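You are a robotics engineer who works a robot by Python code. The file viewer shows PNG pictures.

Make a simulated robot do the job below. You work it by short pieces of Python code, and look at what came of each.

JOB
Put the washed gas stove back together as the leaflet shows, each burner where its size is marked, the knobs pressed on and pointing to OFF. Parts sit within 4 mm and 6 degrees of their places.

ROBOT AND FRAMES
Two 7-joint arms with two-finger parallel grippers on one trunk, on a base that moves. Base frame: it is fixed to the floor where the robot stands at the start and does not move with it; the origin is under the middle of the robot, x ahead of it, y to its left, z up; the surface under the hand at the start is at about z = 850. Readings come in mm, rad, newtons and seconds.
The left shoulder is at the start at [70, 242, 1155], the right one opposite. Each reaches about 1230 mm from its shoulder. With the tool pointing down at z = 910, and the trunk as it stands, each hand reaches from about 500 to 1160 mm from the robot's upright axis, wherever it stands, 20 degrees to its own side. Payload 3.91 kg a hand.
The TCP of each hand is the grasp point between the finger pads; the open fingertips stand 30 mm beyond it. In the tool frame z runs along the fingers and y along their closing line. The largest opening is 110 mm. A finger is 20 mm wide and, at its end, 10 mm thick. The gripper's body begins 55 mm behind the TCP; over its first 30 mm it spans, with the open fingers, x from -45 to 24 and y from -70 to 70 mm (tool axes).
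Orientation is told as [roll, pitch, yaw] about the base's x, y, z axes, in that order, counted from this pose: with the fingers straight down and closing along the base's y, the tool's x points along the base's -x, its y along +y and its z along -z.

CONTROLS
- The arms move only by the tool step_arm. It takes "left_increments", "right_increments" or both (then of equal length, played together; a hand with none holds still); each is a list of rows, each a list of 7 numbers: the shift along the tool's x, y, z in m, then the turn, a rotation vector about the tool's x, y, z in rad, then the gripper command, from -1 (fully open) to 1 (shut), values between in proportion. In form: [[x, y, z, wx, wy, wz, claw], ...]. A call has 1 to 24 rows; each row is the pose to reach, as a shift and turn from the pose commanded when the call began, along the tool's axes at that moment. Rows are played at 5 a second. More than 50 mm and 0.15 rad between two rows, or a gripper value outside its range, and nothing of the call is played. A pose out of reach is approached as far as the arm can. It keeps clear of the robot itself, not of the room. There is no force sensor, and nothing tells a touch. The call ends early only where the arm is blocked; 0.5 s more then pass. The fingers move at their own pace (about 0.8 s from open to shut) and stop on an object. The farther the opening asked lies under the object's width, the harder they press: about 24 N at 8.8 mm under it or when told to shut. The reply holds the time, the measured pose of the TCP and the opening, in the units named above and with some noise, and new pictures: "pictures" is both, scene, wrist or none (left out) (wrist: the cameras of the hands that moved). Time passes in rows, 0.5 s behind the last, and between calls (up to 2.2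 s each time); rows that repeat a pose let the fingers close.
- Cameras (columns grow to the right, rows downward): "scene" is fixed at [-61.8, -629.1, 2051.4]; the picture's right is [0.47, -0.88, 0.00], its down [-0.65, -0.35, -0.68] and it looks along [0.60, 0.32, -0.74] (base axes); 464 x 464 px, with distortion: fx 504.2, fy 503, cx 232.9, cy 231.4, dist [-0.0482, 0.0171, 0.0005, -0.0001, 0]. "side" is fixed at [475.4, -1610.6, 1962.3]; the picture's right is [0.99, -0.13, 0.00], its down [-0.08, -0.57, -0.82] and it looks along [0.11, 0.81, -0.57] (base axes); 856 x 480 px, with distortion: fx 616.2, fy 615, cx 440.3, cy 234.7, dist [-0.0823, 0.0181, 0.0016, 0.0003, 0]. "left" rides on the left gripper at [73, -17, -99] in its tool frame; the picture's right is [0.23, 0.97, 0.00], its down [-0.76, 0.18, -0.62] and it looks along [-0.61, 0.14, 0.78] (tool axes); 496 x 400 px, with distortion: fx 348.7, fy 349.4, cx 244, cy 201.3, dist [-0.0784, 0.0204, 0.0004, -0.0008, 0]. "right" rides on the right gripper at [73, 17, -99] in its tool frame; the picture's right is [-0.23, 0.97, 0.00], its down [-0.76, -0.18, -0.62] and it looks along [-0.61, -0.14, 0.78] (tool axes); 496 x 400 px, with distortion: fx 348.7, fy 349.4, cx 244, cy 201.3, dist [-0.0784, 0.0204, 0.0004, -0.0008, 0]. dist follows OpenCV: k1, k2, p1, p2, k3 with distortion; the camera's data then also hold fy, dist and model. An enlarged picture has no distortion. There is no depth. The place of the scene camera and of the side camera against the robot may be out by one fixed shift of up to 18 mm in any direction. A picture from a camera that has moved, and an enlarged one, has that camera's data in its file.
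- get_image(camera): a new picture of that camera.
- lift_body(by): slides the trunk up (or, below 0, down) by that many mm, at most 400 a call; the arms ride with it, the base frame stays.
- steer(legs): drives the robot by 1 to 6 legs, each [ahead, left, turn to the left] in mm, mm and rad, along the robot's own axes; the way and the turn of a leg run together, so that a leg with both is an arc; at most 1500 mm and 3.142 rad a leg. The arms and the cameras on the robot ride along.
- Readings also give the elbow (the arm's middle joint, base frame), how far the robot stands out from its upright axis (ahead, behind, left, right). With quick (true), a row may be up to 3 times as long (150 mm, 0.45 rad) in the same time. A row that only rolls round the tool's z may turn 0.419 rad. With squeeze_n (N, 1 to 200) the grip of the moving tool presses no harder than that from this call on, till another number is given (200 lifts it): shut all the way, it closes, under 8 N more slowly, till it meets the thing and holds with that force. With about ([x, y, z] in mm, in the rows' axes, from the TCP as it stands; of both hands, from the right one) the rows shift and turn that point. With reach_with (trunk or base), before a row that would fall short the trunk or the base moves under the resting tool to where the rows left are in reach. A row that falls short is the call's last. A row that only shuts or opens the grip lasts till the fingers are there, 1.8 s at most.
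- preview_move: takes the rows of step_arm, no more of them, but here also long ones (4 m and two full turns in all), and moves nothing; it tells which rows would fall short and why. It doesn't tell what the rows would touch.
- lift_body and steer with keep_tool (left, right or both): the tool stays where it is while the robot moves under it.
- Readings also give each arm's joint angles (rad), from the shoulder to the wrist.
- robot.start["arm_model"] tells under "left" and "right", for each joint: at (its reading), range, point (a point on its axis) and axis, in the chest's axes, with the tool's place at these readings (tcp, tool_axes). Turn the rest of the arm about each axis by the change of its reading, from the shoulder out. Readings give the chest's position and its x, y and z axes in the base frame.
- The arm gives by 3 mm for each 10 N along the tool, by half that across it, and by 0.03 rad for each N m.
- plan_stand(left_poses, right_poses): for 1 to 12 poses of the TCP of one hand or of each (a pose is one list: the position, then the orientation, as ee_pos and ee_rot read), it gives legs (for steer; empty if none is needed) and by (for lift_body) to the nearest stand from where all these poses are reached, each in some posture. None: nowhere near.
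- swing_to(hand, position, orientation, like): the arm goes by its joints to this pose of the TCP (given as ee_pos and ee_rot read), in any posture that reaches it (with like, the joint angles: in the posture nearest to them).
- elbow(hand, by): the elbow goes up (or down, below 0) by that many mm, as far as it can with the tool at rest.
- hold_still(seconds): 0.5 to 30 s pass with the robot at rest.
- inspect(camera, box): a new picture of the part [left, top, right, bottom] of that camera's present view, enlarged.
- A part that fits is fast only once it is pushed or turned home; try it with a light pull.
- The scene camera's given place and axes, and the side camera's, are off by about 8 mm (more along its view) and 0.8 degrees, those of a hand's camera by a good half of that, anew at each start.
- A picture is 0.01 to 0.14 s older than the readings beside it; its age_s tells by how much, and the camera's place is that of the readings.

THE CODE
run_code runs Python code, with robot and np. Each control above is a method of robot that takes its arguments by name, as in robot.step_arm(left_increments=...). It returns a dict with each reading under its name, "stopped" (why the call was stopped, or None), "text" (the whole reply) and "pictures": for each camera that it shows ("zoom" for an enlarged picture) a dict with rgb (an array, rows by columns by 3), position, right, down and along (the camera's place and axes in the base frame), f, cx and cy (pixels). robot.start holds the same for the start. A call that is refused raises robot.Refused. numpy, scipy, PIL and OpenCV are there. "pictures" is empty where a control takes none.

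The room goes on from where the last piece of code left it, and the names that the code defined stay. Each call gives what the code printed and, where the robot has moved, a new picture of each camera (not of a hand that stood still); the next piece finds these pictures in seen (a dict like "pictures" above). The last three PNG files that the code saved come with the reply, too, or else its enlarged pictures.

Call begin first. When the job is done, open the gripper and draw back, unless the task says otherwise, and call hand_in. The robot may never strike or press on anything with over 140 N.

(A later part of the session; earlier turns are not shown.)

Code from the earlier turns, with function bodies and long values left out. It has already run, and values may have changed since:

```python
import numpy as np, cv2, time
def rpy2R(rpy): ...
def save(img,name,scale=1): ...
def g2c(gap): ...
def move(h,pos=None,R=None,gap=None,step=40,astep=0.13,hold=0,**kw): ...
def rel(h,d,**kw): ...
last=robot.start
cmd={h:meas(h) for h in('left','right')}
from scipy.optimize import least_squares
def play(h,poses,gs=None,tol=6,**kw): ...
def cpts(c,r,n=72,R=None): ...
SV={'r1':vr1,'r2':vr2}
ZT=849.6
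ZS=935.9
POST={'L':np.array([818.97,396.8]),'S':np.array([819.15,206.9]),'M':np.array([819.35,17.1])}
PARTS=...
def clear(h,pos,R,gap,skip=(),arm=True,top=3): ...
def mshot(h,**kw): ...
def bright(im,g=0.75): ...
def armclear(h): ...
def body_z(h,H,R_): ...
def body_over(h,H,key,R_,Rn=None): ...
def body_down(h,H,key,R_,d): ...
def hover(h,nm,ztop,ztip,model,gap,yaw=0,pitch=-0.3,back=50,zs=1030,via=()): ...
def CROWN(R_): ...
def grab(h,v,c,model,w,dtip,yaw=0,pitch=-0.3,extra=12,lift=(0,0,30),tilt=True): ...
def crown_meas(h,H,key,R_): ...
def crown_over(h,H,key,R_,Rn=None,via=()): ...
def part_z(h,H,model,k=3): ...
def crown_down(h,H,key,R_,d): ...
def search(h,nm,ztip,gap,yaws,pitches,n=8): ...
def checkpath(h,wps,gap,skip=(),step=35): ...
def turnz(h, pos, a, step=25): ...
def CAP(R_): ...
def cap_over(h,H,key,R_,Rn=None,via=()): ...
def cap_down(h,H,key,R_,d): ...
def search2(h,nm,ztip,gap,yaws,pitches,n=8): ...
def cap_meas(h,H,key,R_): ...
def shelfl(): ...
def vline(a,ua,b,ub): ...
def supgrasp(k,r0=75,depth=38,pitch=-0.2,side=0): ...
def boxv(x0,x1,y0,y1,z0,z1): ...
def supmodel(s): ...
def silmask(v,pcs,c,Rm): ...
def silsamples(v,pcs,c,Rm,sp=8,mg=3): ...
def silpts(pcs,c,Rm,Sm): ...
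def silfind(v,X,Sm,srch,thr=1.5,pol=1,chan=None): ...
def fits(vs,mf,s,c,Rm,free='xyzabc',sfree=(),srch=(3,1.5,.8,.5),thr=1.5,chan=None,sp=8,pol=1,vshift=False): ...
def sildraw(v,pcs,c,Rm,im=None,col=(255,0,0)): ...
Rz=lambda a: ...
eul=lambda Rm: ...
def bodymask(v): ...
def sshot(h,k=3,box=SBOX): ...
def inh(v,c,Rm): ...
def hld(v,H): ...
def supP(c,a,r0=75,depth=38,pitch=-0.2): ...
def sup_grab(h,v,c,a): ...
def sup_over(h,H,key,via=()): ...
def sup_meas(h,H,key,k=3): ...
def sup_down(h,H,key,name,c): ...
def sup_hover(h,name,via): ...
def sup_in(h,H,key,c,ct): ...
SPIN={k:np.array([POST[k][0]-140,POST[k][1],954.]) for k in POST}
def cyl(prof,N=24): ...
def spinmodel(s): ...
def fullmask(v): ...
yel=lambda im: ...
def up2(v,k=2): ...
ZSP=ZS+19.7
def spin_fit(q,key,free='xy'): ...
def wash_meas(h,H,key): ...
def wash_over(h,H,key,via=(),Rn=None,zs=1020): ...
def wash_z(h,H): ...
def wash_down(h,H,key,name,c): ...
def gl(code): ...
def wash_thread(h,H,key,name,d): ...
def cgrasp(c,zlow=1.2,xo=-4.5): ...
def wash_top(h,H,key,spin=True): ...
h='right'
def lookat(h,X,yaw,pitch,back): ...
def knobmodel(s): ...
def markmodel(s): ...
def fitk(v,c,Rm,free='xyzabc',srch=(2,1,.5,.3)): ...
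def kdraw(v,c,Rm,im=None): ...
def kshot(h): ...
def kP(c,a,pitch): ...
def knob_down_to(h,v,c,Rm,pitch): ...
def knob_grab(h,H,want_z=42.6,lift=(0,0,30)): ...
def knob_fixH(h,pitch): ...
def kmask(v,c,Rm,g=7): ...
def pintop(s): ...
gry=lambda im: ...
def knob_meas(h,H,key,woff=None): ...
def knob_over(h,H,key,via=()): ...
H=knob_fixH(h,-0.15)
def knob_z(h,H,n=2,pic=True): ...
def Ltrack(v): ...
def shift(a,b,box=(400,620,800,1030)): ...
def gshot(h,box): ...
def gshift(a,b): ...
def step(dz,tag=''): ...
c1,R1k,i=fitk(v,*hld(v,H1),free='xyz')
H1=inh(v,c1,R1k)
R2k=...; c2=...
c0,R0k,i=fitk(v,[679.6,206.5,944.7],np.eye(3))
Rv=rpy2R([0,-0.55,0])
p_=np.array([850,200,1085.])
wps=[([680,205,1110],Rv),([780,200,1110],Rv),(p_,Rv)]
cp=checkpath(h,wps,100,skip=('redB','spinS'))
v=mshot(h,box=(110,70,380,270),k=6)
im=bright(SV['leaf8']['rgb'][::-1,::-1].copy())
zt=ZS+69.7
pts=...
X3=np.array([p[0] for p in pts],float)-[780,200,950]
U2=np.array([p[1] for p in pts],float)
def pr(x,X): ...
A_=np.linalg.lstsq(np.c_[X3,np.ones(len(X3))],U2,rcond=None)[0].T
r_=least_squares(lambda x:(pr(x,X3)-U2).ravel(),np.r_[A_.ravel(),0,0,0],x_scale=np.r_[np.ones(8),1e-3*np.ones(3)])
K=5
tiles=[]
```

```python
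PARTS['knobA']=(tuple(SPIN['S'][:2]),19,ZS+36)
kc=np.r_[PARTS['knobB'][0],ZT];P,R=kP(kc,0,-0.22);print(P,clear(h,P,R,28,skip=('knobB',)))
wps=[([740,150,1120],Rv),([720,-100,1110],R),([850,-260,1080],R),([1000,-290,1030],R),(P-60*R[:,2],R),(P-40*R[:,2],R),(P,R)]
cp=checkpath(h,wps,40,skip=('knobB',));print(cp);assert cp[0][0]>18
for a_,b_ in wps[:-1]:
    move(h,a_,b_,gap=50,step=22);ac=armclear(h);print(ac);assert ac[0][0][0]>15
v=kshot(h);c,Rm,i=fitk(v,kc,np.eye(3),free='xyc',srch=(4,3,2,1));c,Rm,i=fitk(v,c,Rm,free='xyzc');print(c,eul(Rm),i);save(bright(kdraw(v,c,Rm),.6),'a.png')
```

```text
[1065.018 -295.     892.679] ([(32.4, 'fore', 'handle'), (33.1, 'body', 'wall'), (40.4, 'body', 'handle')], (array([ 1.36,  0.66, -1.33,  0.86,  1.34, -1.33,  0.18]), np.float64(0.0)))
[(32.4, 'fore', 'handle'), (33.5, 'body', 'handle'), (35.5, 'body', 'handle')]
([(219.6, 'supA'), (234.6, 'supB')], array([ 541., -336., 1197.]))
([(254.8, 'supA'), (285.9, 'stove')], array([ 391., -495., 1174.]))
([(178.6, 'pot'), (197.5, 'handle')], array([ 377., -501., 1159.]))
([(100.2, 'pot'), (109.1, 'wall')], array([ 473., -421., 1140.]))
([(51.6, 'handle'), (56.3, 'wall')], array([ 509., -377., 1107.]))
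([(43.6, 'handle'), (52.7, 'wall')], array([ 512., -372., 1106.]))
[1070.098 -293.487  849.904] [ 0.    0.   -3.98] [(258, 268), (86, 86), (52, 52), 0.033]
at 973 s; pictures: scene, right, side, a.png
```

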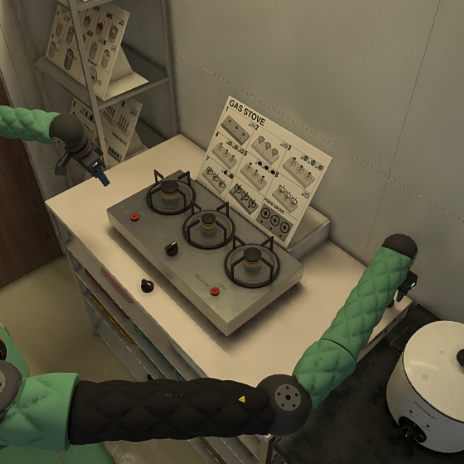

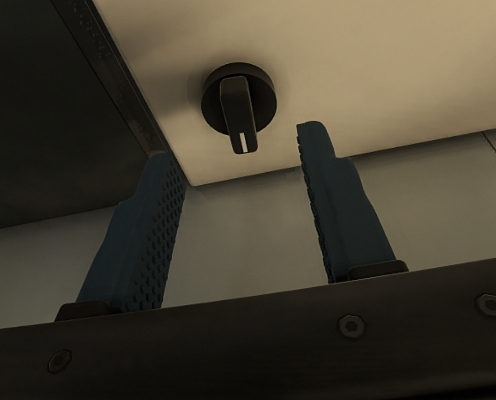

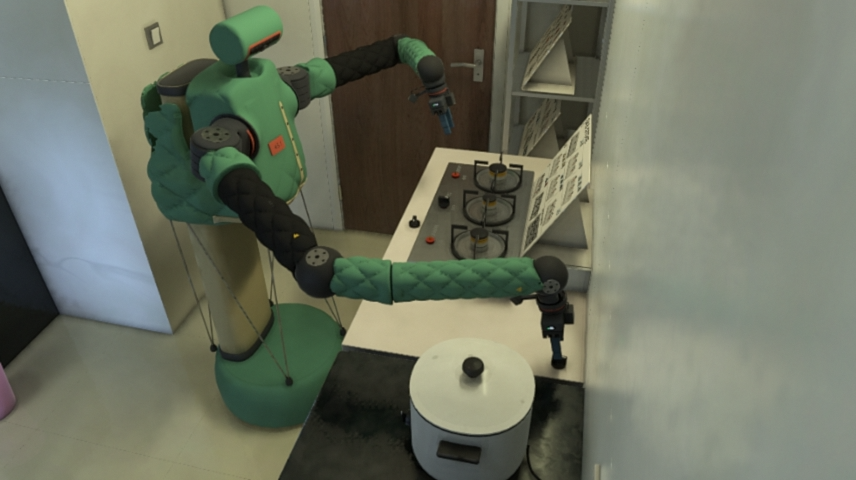

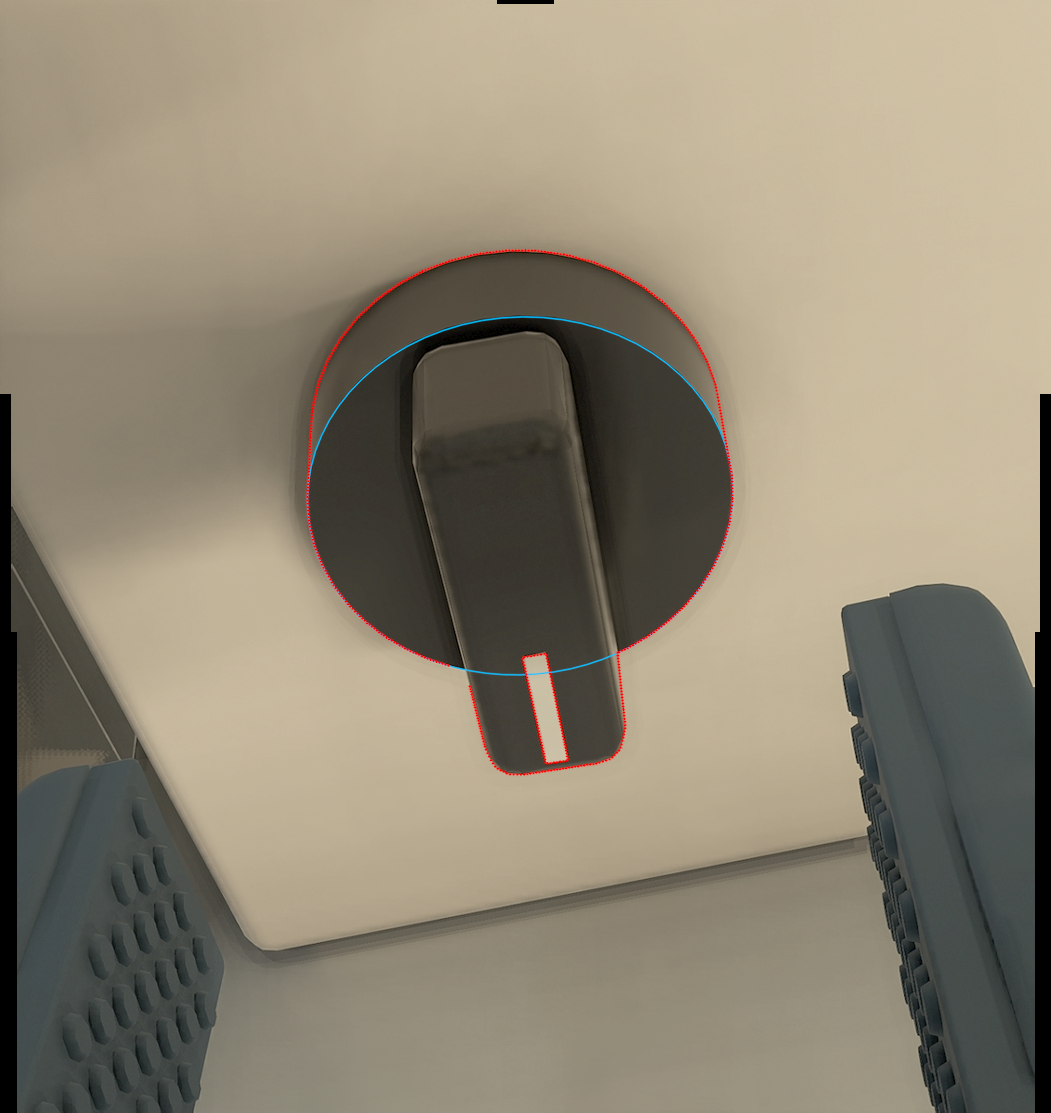

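```python
P,R=kP(c,np.radians(eul(Rm)[2]),-0.22);print(clear(h,P,R,28,skip=('knobB',)))
v,H=knob_down_to(h,v,c,Rm,-0.22);print(armclear(h))
assert abs(H[0][1])<2.5
H=knob_grab(h,H,want_z=(R.T@(c-P))[2],lift=(-10,0,30))
H=knob_fixH(h,-0.22)
```

```text
([(28.2, 'body', 'wall'), (33.7, 'fore', 'handle'), (42.5, 'wrist', 'wall')], (array([ 1.34,  0.65, -1.27,  0.87,  1.27, -1.36,  0.26]), np.float64(0.0)))
down [1069.61  -294.092  849.367] [ 0.    0.   -3.84] [(215, 217), (93, 93), (72, 72), 0.045] [ 3.81  -0.227 43.038] want [ 4.54   0.    43.128]
([(29.6, 'handle'), (46.3, 'wall')], array([ 517., -360., 1090.]))
gap 12.0
held [1060.536 -294.04   888.812] [-0.09 -0.79 -3.47] [(166, 167), (33, 33), (80, 80), 0.038] [ 3.474 -0.084 42.221]
in hand [ 3.495 -0.111 42.804] [(166, 166), (32, 32), (79, 79), 0.086]
at 980 s; pictures: scene, right, side, a.png
```

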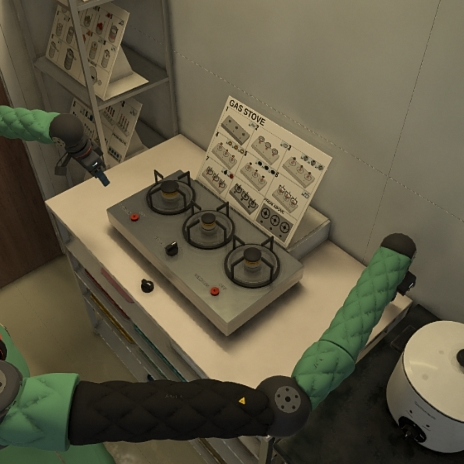

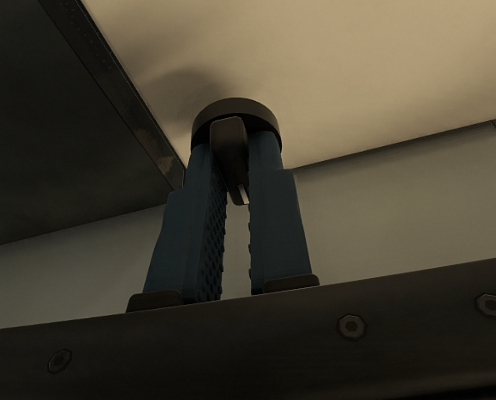

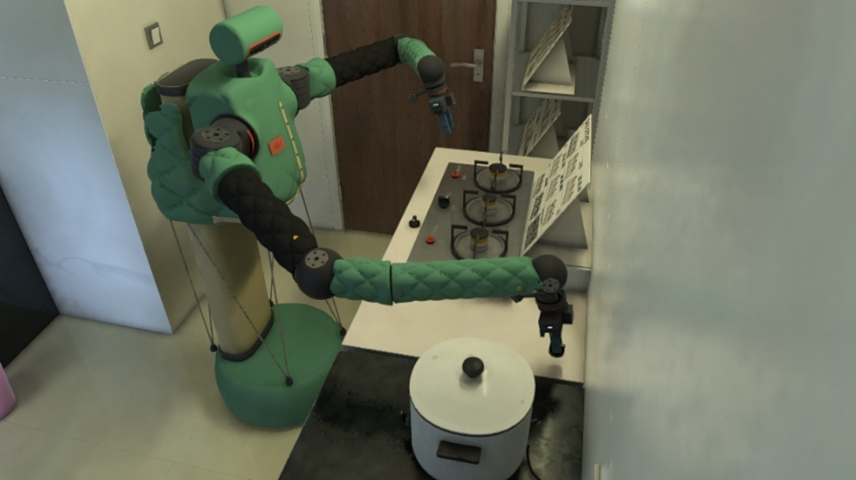

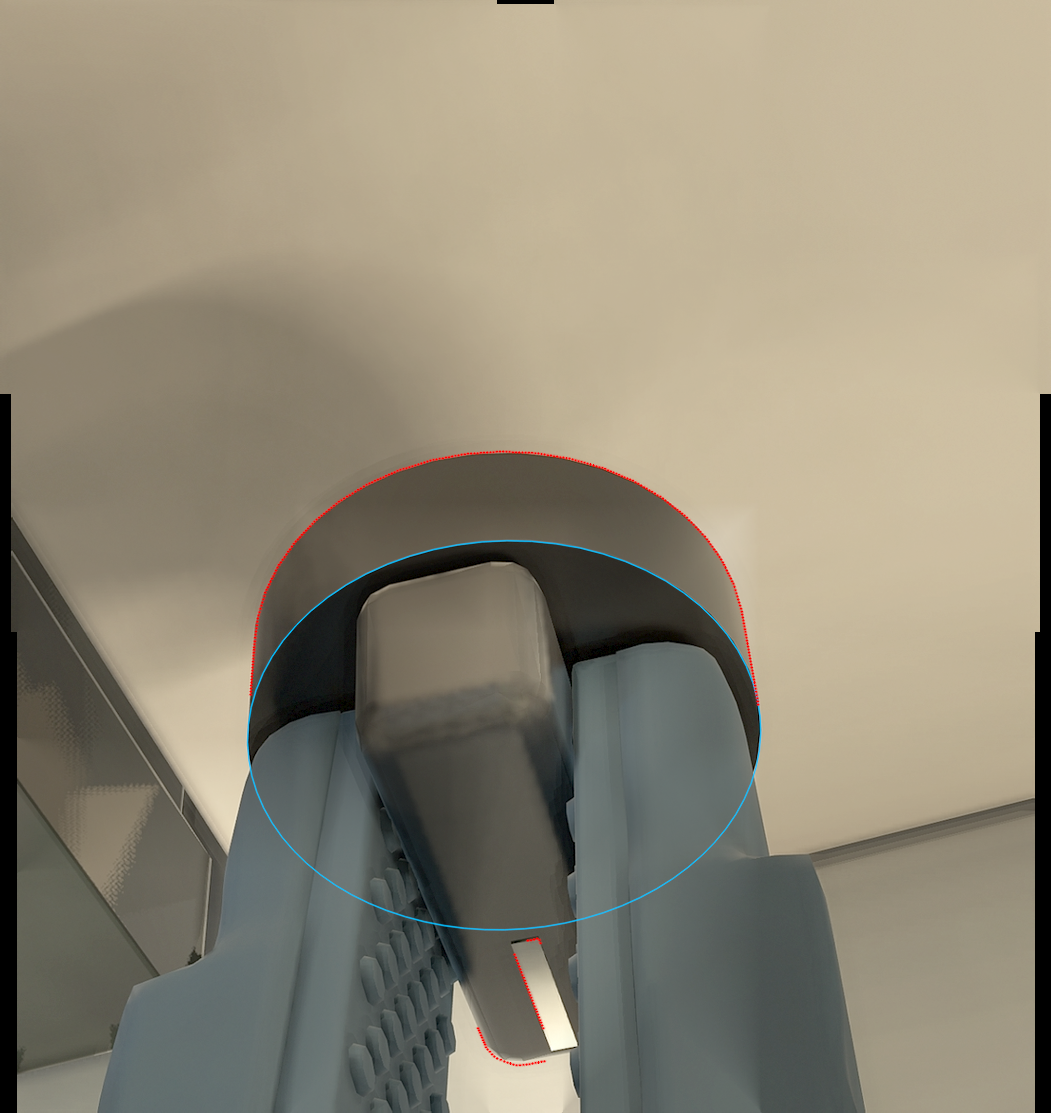

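```python
Rt=H[1].T
for a_ in ([1040,-292,975],[1000,-290,1030],[850,-260,1070]): move(h,a_,Rt,step=22)
d,_=knob_over(h,H,'M',via=[[660,-100,1060]]) if False else (None,None)
move(h,[660,-100,1060],Rt,step=25);T=np.r_[SPIN['M'][:2],ZSP]
move(h,T+[-5,0,55]-Rt@H[0],Rt,step=22);move(h,T+[0,0,30]-Rt@H[0],Rt,step=8)
woff=np.array([-0.1,0.15,0])
d,_=knob_meas(h,H,'M',woff);assert np.linalg.norm(d[:2])<4
rel(h,[d[0],d[1],d[2]+4],step=5)
d,_=knob_meas(h,H,'M',woff)
```

```text
knob [679.83   17.036 985.354] [-0.02  0.02 -0.06] [(165, 167), (31, 31), (53, 53), 0.069] slip [-0.107 -0.01   0.113]
washer [679.724  15.671 944.9  ] [(90, 92, 0.04), (44, 44, 0.03)]
washer free z [679.997  15.609 944.39 ]
offset [ -0.207  -1.215 -29.754]
knob [679.923  16.57  959.437] [ 0.05  0.02 -0.09] [(143, 169), (41, 41), (79, 79), 0.043] slip [-0.029 -0.022  0.198]
washer [680.663  16.098 944.9  ] [(26, 26, 0.02), (44, 44, -0.01)]
washer free z [680.444  16.141 945.254]
offset [ 0.64  -0.322 -3.837]
at 993 s; pictures: scene, right, side, a.png
```

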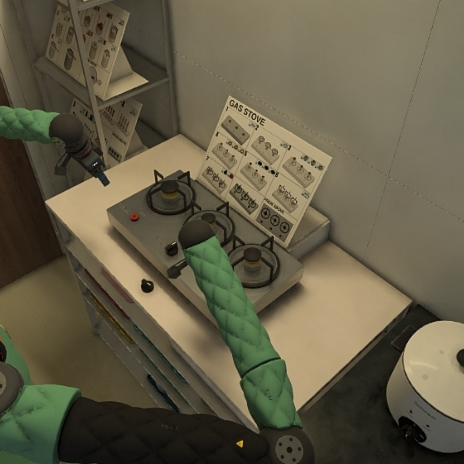

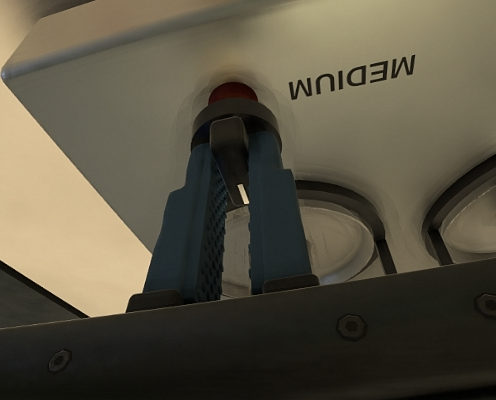

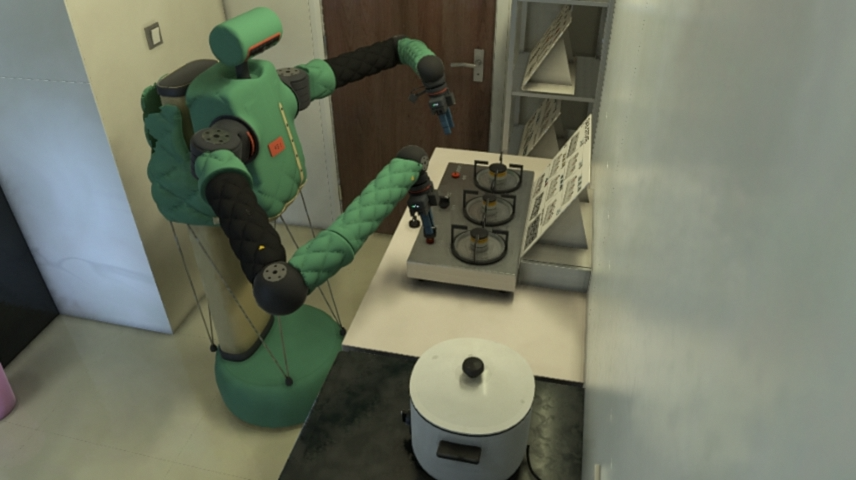

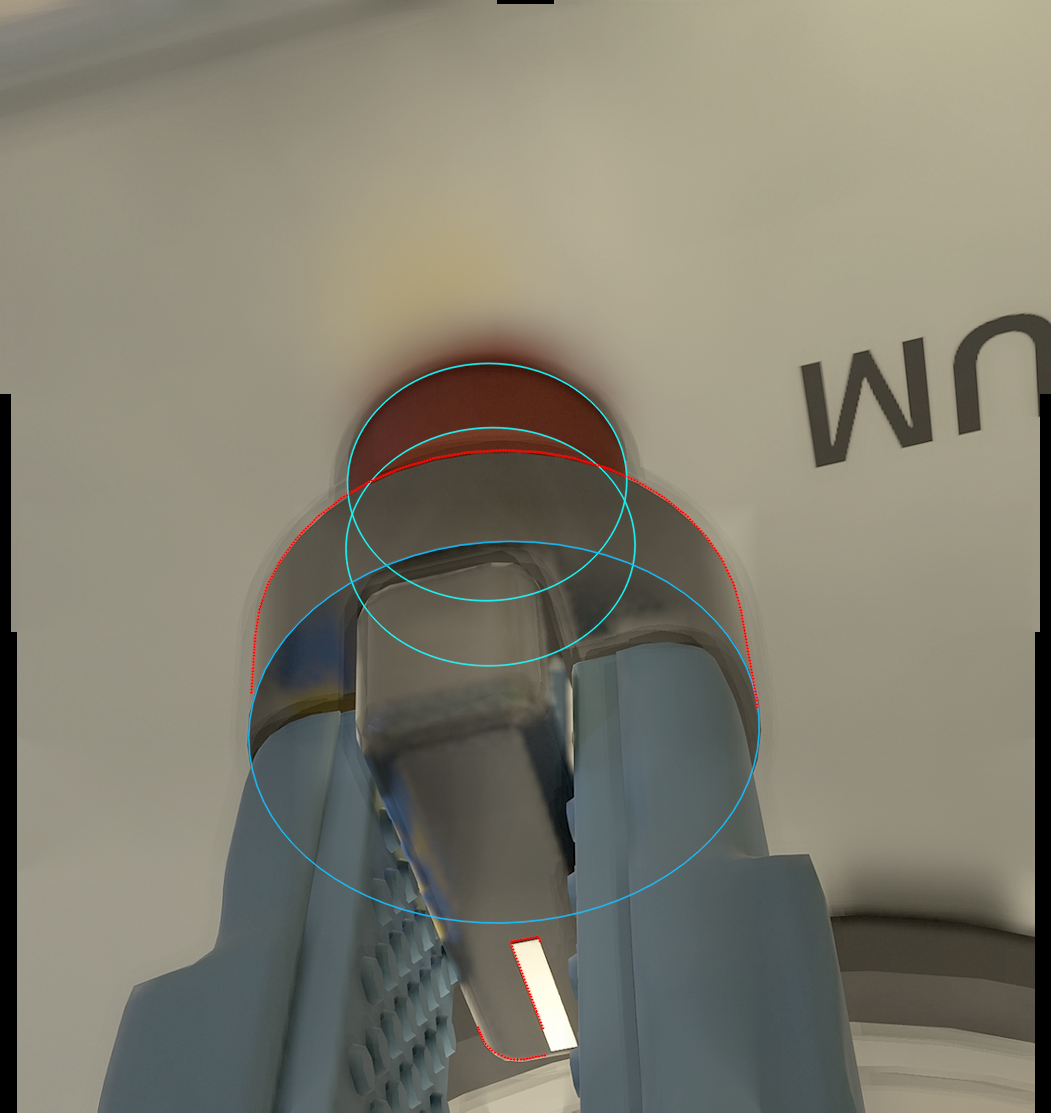

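```python
def knob_press(h,H,d,over=7.5):
    m0,lag0=knob_z(h,H,1)
    rel(h,[d[0]*.8,d[1]*.8,-2],step=2.5);rel(h,[0,0,d[2]+2-4],step=1.4,tol=12);m,lag=knob_z(h,H,2)
    assert m[2]<ZSP-2,'not entered'
    zc=lambda:(cmd[h][0]+cmd[h][1]@H[0])[2]
    rel(h,[0,0,947.5-zc()],step=1.4,tol=12);knob_z(h,H,1)
    for zz in (946,944.5,943): rel(h,[0,0,zz-zc()],step=1.5,tol=12);knob_z(h,H,1)
    rel(h,[0,0,944.8-over-zc()],step=1.5,tol=over+6);knob_z(h,H,3)
    rel(h,[0,0,942.8-zc()],step=2,tol=over+6);knob_z(h,H,1)
    play(h,[cmd[h]]*4,[g2c(g) for g in (12,16,22,22)]);rel(h,[0,0,4],step=2)
    v=kshot(h);c0,Rk,i=fitk(v,hld(v,H)[0]*[1,1,0]+[0,0,944.7],np.eye(3),free='xyzc');print('released',c0,eul(Rk),i,inh(v,c0,Rk)[0])
    save(bright(kdraw(v,c0,Rk),.6),'a.png');return inh(v,c0,Rk)
H1=knob_press(h,H,d)
```

```text
cmd z 959.8  knob z 959.97  lag [0.28 0.39 0.13]  tilt [ 0.   -0.06 -0.06]
cmd z 952.0  knob z 951.27  lag [-0.15  0.57 -0.74]  tilt [ 0.   -0.06 -0.06]
cmd z 947.5  knob z 946.97  lag [ 0.68 -0.4  -0.53]  tilt [ 0.   -0.06 -0.06]
cmd z 946.0  knob z 945.67  lag [ 0.63  0.33 -0.33]  tilt [ 0.   -0.06 -0.06]
cmd z 944.5  knob z 943.67  lag [-0.35  0.48 -0.83]  tilt [ 0.11 -0.06 -0.03]
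cmd z 943.0  knob z 943.67  lag [-0.35  0.48  0.67]  tilt [ 0.11 -0.06 -0.03]
cmd z 937.3  knob z 943.59  lag [-0.37  0.4   6.29]  tilt [ 0.11 -0.29 -0.15]
cmd z 942.8  knob z 943.58  lag [-0.36  0.43  0.78]  tilt [ 0.11 -0.17 -0.15]
released [681.18   16.361 943.884] [0.  0.  0.1] [(168, 173), (83, 83), (74, 79), 0.082] [ 4.011  0.055 44.724]
at 1007 s; pictures: scene, right, side, a.png
```

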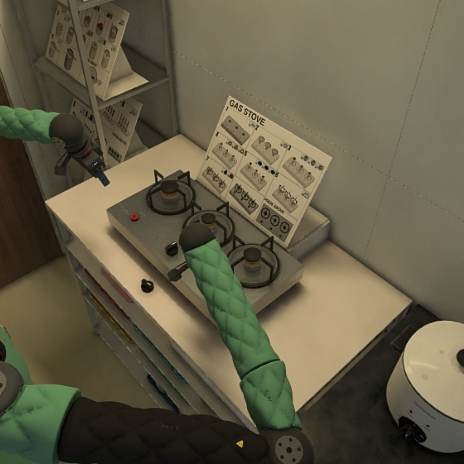

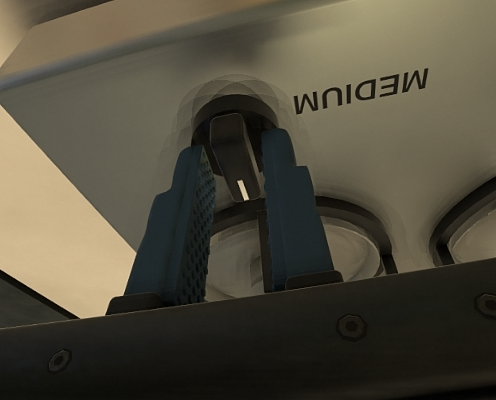

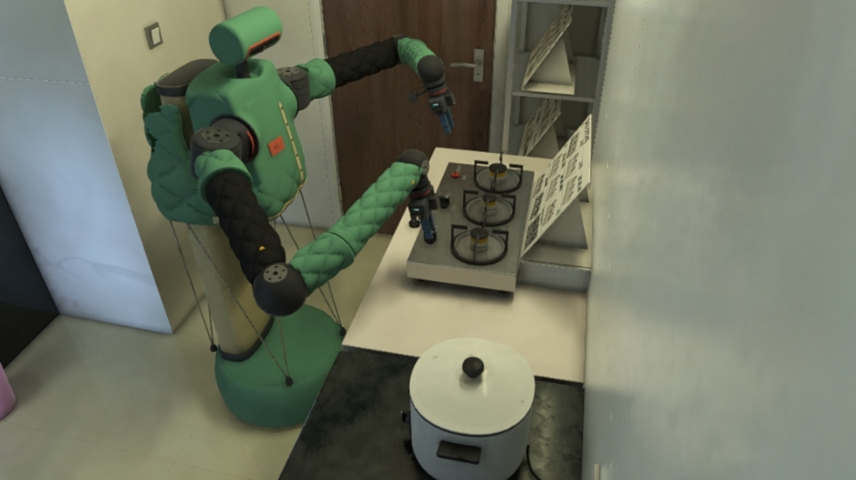

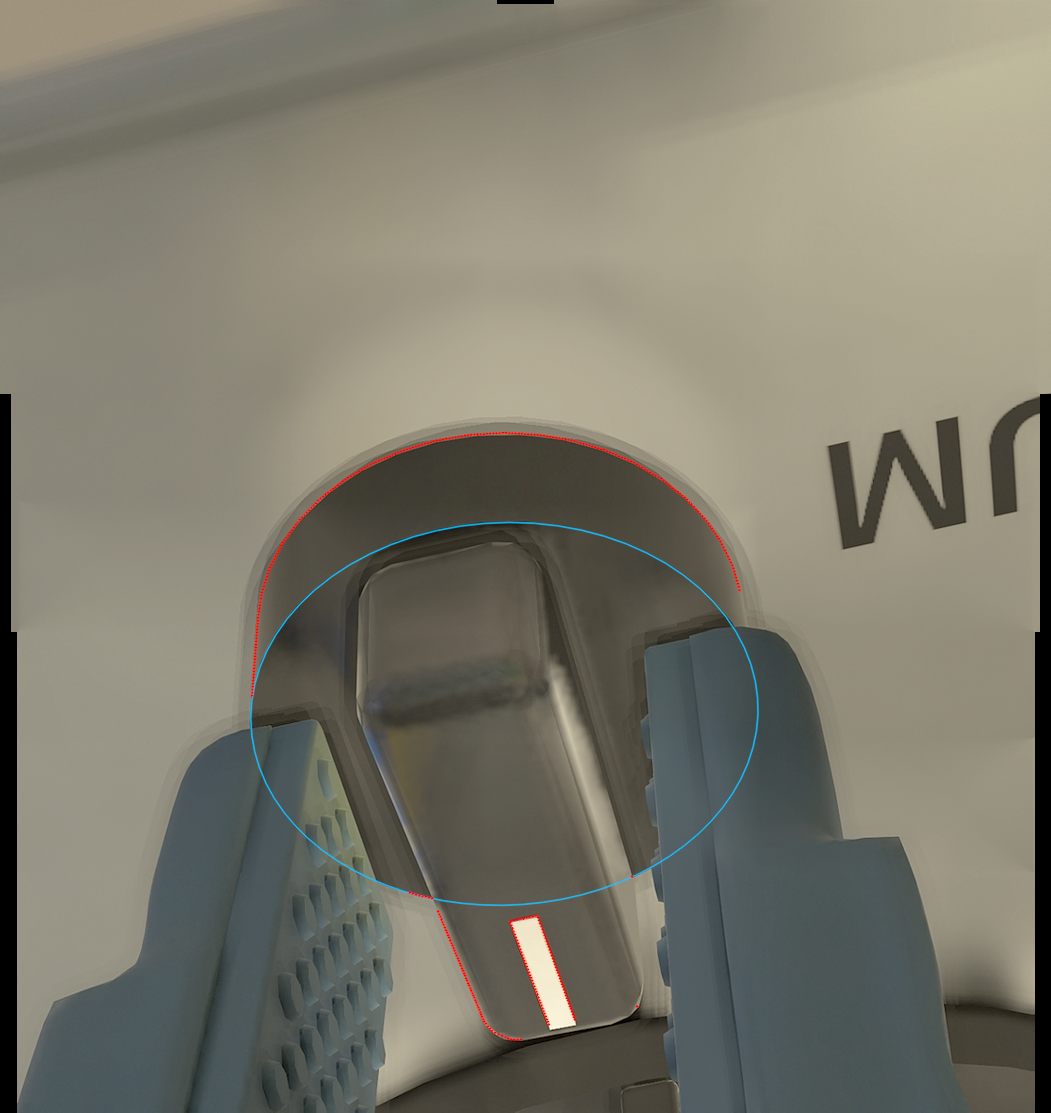

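```python
def light_pull(h,H1,sq=1,up=4.5):
    play(h,[cmd[h]]*14,[g2c(17)]+[1.0]*13,squeeze_n=sq);print('gap',last[h+'_finger_gap'])
    v=kshot(h);c1,R1k,i=fitk(v,*hld(v,H1),free='xyz');print('pinched',c1,i,inh(v,c1,R1k)[0]);H1=inh(v,c1,R1k)
    rel(h,[0,0,up],step=1.3);v=kshot(h);best=None
    for f_ in (0,.33,.67,1):
        c2,R2k,i=fitk(v,hld(v,H1)[0]-[0,0,up*f_],R1k,free='xyz',srch=(1.2,.6,.3));sc=sum(k[0] for k in i[:-1])
        if best is None or sc>best[0]: best=(sc,c2,R2k,i)
    sc,c2,R2k,i=best;sl=inh(v,c2,R2k)[0]-H1[0];print('after pull',c2,i,'slip in hand',sl,'gap',last[h+'_finger_gap'])
    save(bright(kdraw(v,c2,R2k),.6),'a.png');return sl,inh(v,c2,R2k)
sl,H2=light_pull(h,H1)
```

```text
gap 13.0
pinched [680.966  16.723 943.626] [(158, 165), (59, 59), (77, 79), 0.073] [ 3.845 -0.072 44.407]
after pull [681.106  17.129 944.335] [(168, 176), (60, 60), (78, 82), 0.084] slip in hand [0.35  0.027 3.445] gap 13.0
at 1013 s; pictures: scene, right, side, a.png
```

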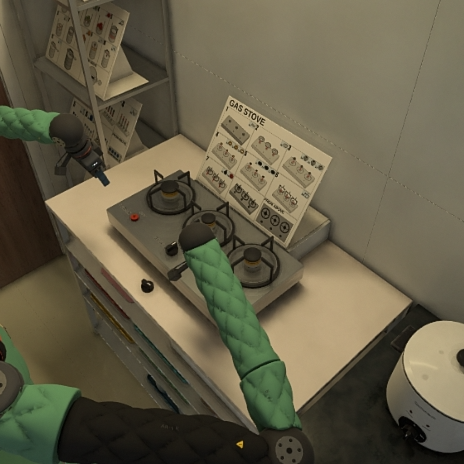

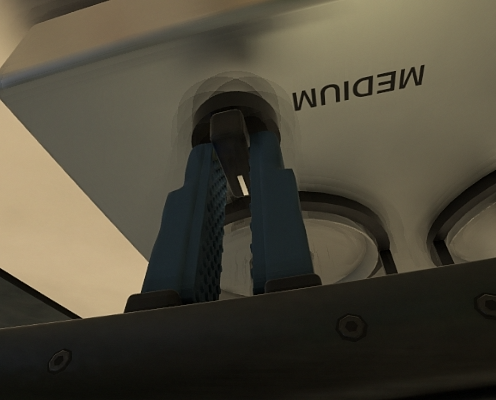

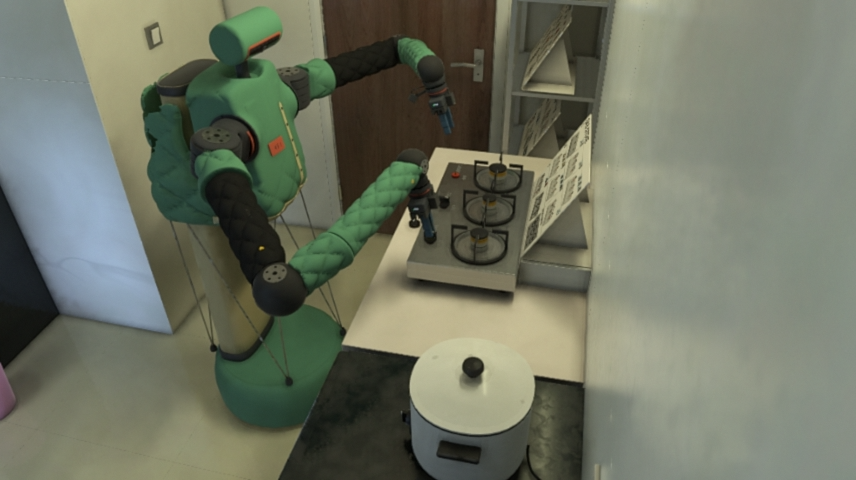

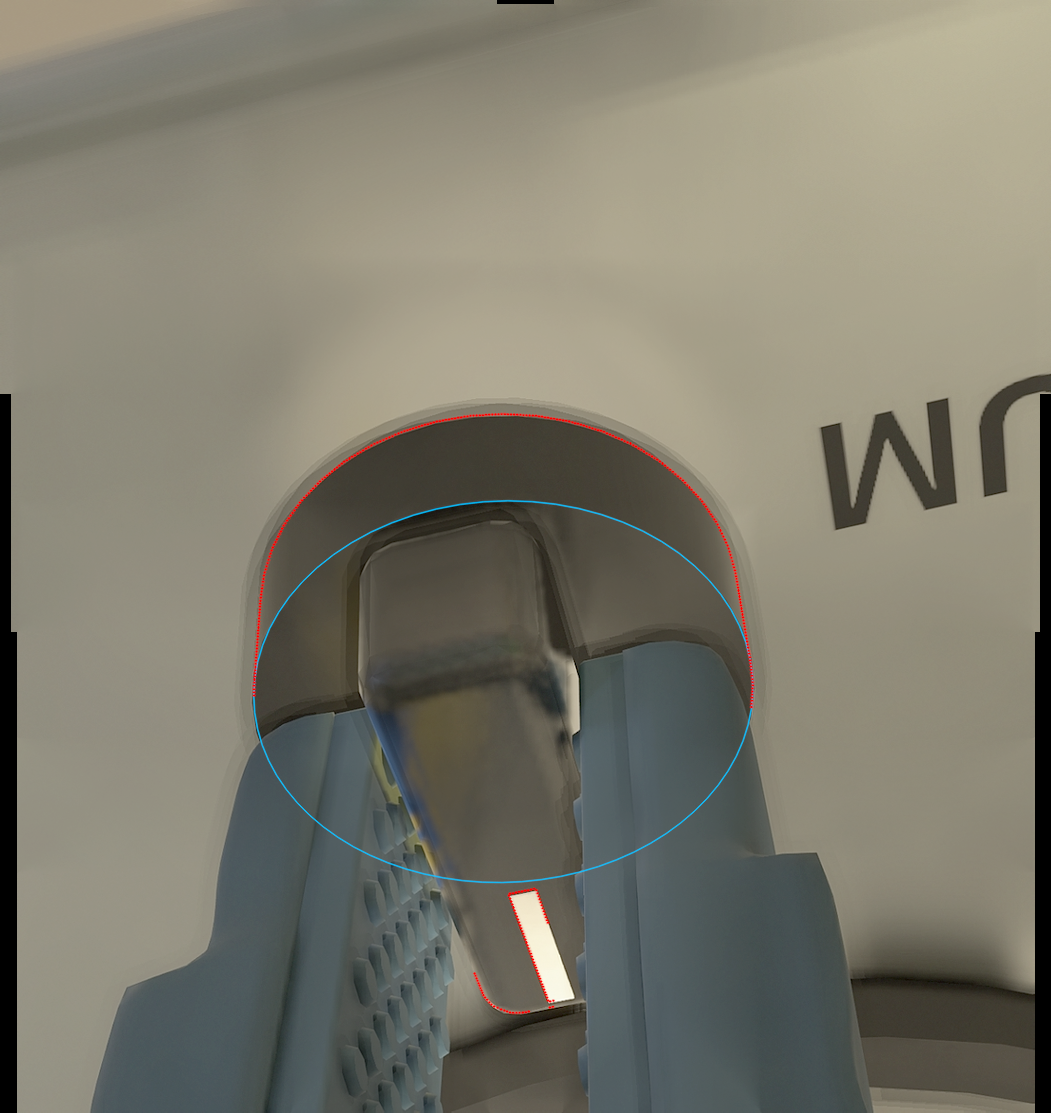

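```python
def reopen(h,H2,dz=-4.5):
    play(h,[cmd[h]]*4,[g2c(g) for g in (16,20,20,20)],squeeze_n=200);rel(h,[0,0,dz],step=2)
    v=kshot(h);P,R=v['T'];c0,Rk,i=fitk(v,P+R@H2[0]-[0,0,dz],R@H2[1],free='xyzc');print('open',c0,eul(Rk),i,inh(v,c0,Rk)[0]);return inh(v,c0,Rk)
H1=reopen(h,H2)
sl,H2=light_pull(h,H1,sq=2)
```

```text
open [679.964  16.57  944.082] [ 0.15 -0.06  0.29] [(163, 166), (83, 83), (74, 78), 0.076] [ 3.53   0.437 45.405]
gap 13.0
pinched [680.001  16.635 944.048] [(162, 167), (59, 59), (76, 78), 0.075] [ 3.517 -0.071 44.895]
after pull [680.976  16.629 944.387] [(174, 179), (60, 60), (75, 79), 0.093] slip in hand [0.994 0.028 2.663] gap 12.9
at 1021 s; pictures: scene, side, a.png
```

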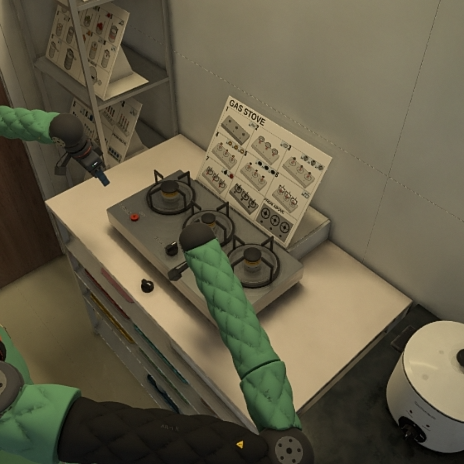

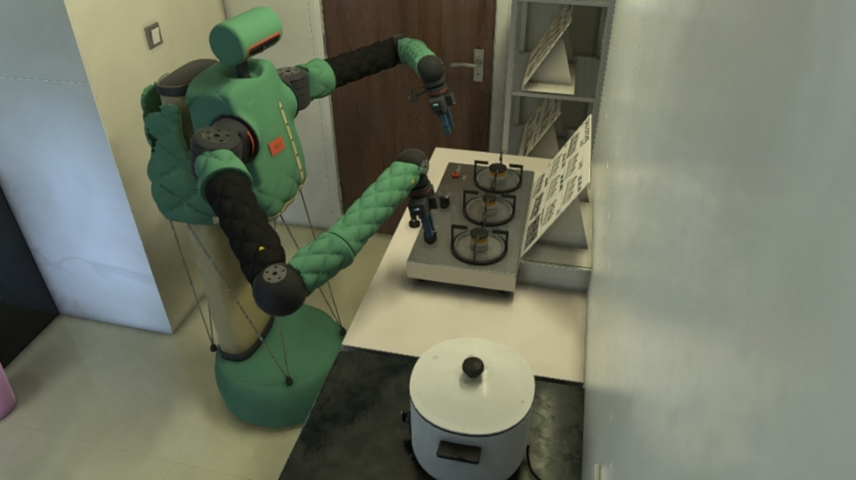

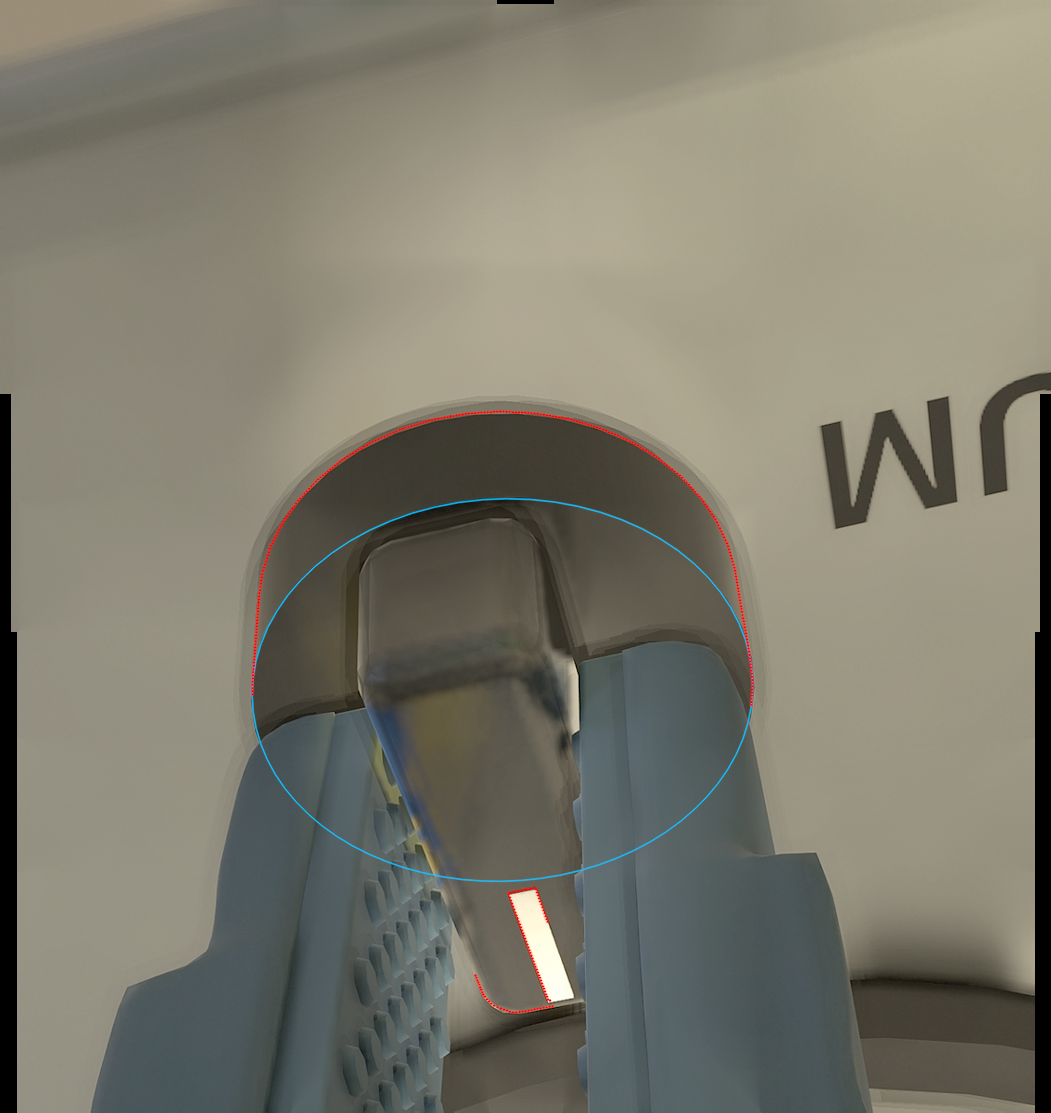

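```python
def leave_knob(h,key):
    play(h,[cmd[h]]*4,[g2c(g) for g in (16,20,26,26)],squeeze_n=200)
    rel(h,[0,0,15],step=5);rel(h,[-8,0,15],step=10,gap=50)
    v=kshot(h);c0,Rk,i=fitk(v,np.r_[SPIN[key][:2],944.6],np.eye(3));print('resting',c0,eul(Rk),i);save(bright(kdraw(v,c0,Rk),.6),'b.png');return v,c0,Rk
leave_knob(h,'M');PARTS['knobB']=(tuple(SPIN['M'][:2]),19,ZS+36)
rel(h,[-10,0,30],step=15)
kc=np.r_[SPIN['S'][:2],944.6];P,R=kP(kc,0,-0.2)
wps=[(P-75*R[:,2],R),(P-35*R[:,2],R)];cp=checkpath(h,wps,50,skip=('knobA','redB','spinS'));print(cp);assert cp[0][0]>15
move(h,*wps[0],step=25);move(h,*wps[1],step=12)
v=kshot(h);c,Rm,i=fitk(v,kc,np.eye(3),free='xyzc');print(c,eul(Rm),i)
v,H=knob_down_to(h,v,c,Rm,-0.2)
```

```text
resting [680.762  16.63  944.48 ] [ 0.03 -0.43  0.02] [(257, 272), (86, 86), (71, 73), 0.036]
[(52.2, 'fing', 'knobB'), (54.3, 'fing', 'stove'), (56.1, 'fing', 'knobB')]
[679.987 206.475 943.81 ] [0.   0.   0.03] [(263, 277), (89, 89), (73, 75), 0.042]
down [679.962 207.08  943.758] [0.   0.   0.19] [(214, 222), (95, 95), (70, 76), 0.067] [ 3.79  -1.291 43.963] want [ 4.094 -0.    43.054]
at 1032 s; pictures: scene, right, side, b.png, a.png
```

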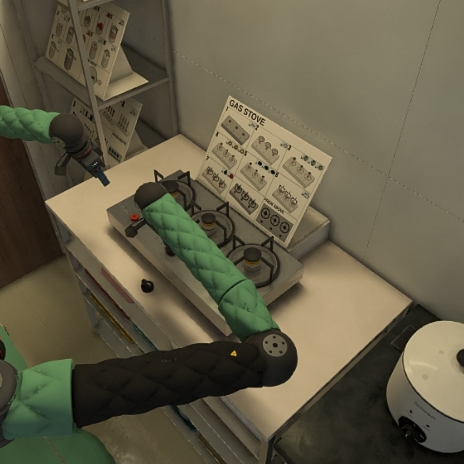

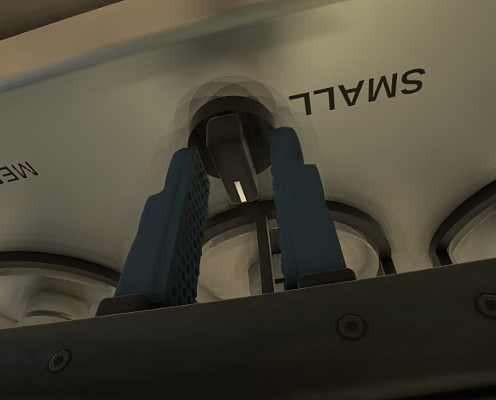

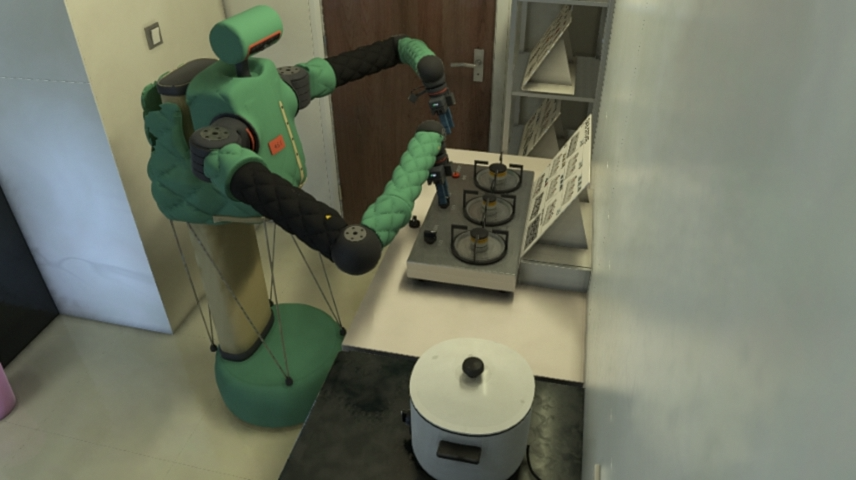

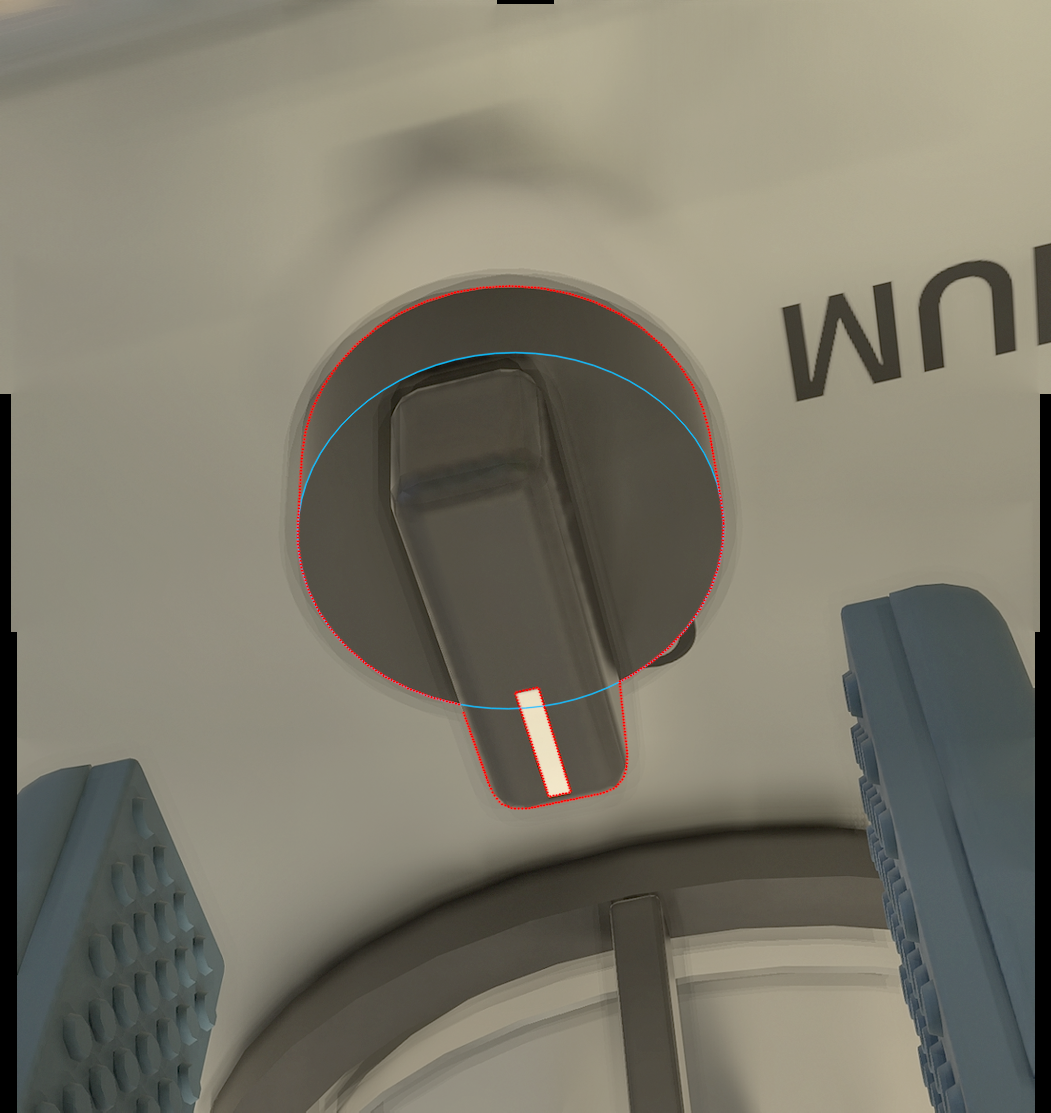

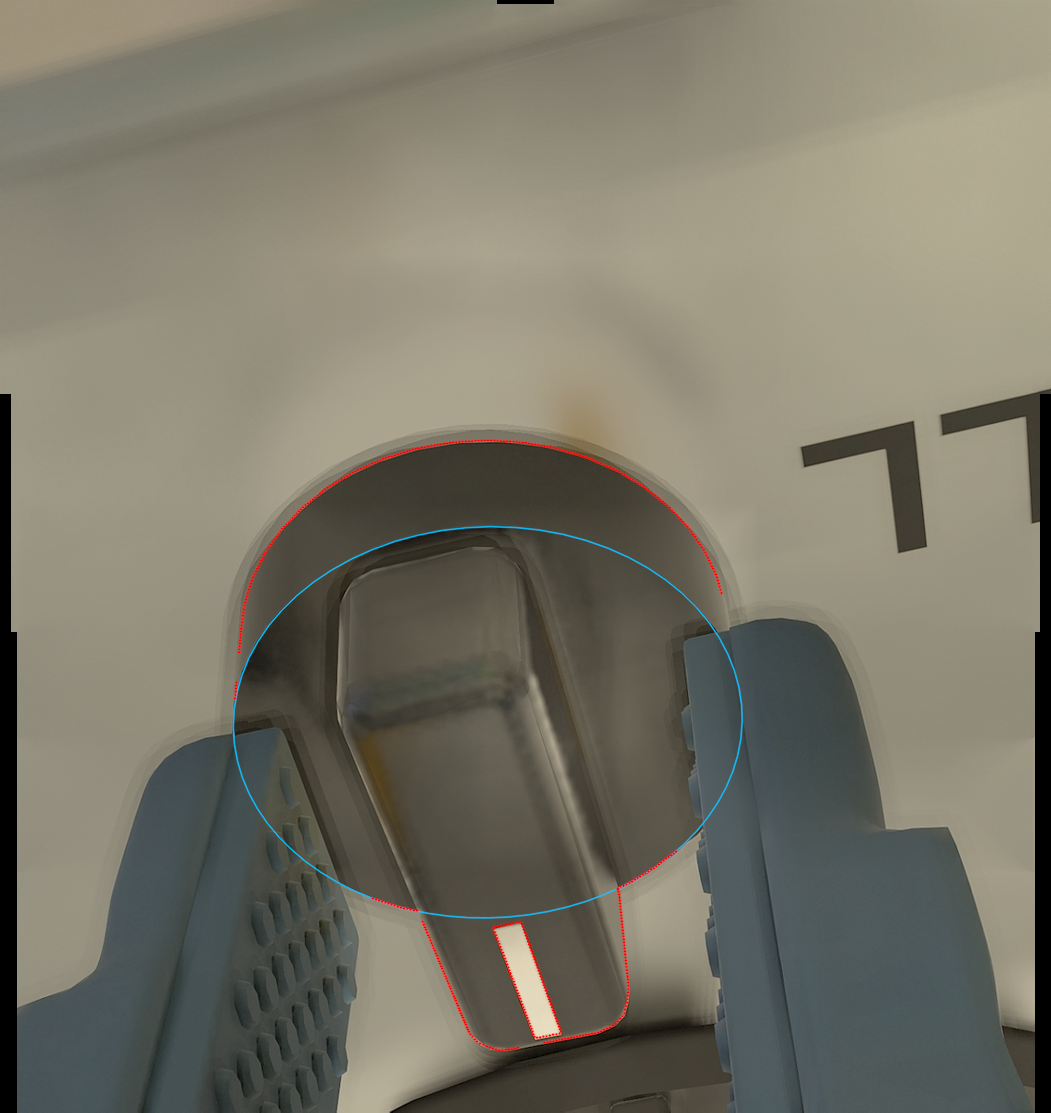

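```python
R=cmd[h][1];dd=R[:,1]*H[0][1]+[0,0,-0.5];rel(h,dd,step=3)
v=kshot(h);P,R=v['T'];c,Rm,i=fitk(v,P+R@H[0]-dd,R@H[1],free='xyzc');H1=inh(v,c,Rm);print(c,H1[0])
sl,H2=light_pull(h,H1,sq=1)
```

```text
[679.637 206.705 943.608] [ 2.897  0.443 42.993]
gap 12.7
pinched [679.756 206.313 944.711] [(162, 171), (56, 56), (75, 75), 0.061] [ 3.275 -0.152 42.728]
after pull [680.263 206.578 943.289] [(164, 176), (55, 55), (75, 78), 0.064] slip in hand [0.399 0.053 4.459] gap 12.8
at 1039 s; pictures: scene, right, side, a.png
```

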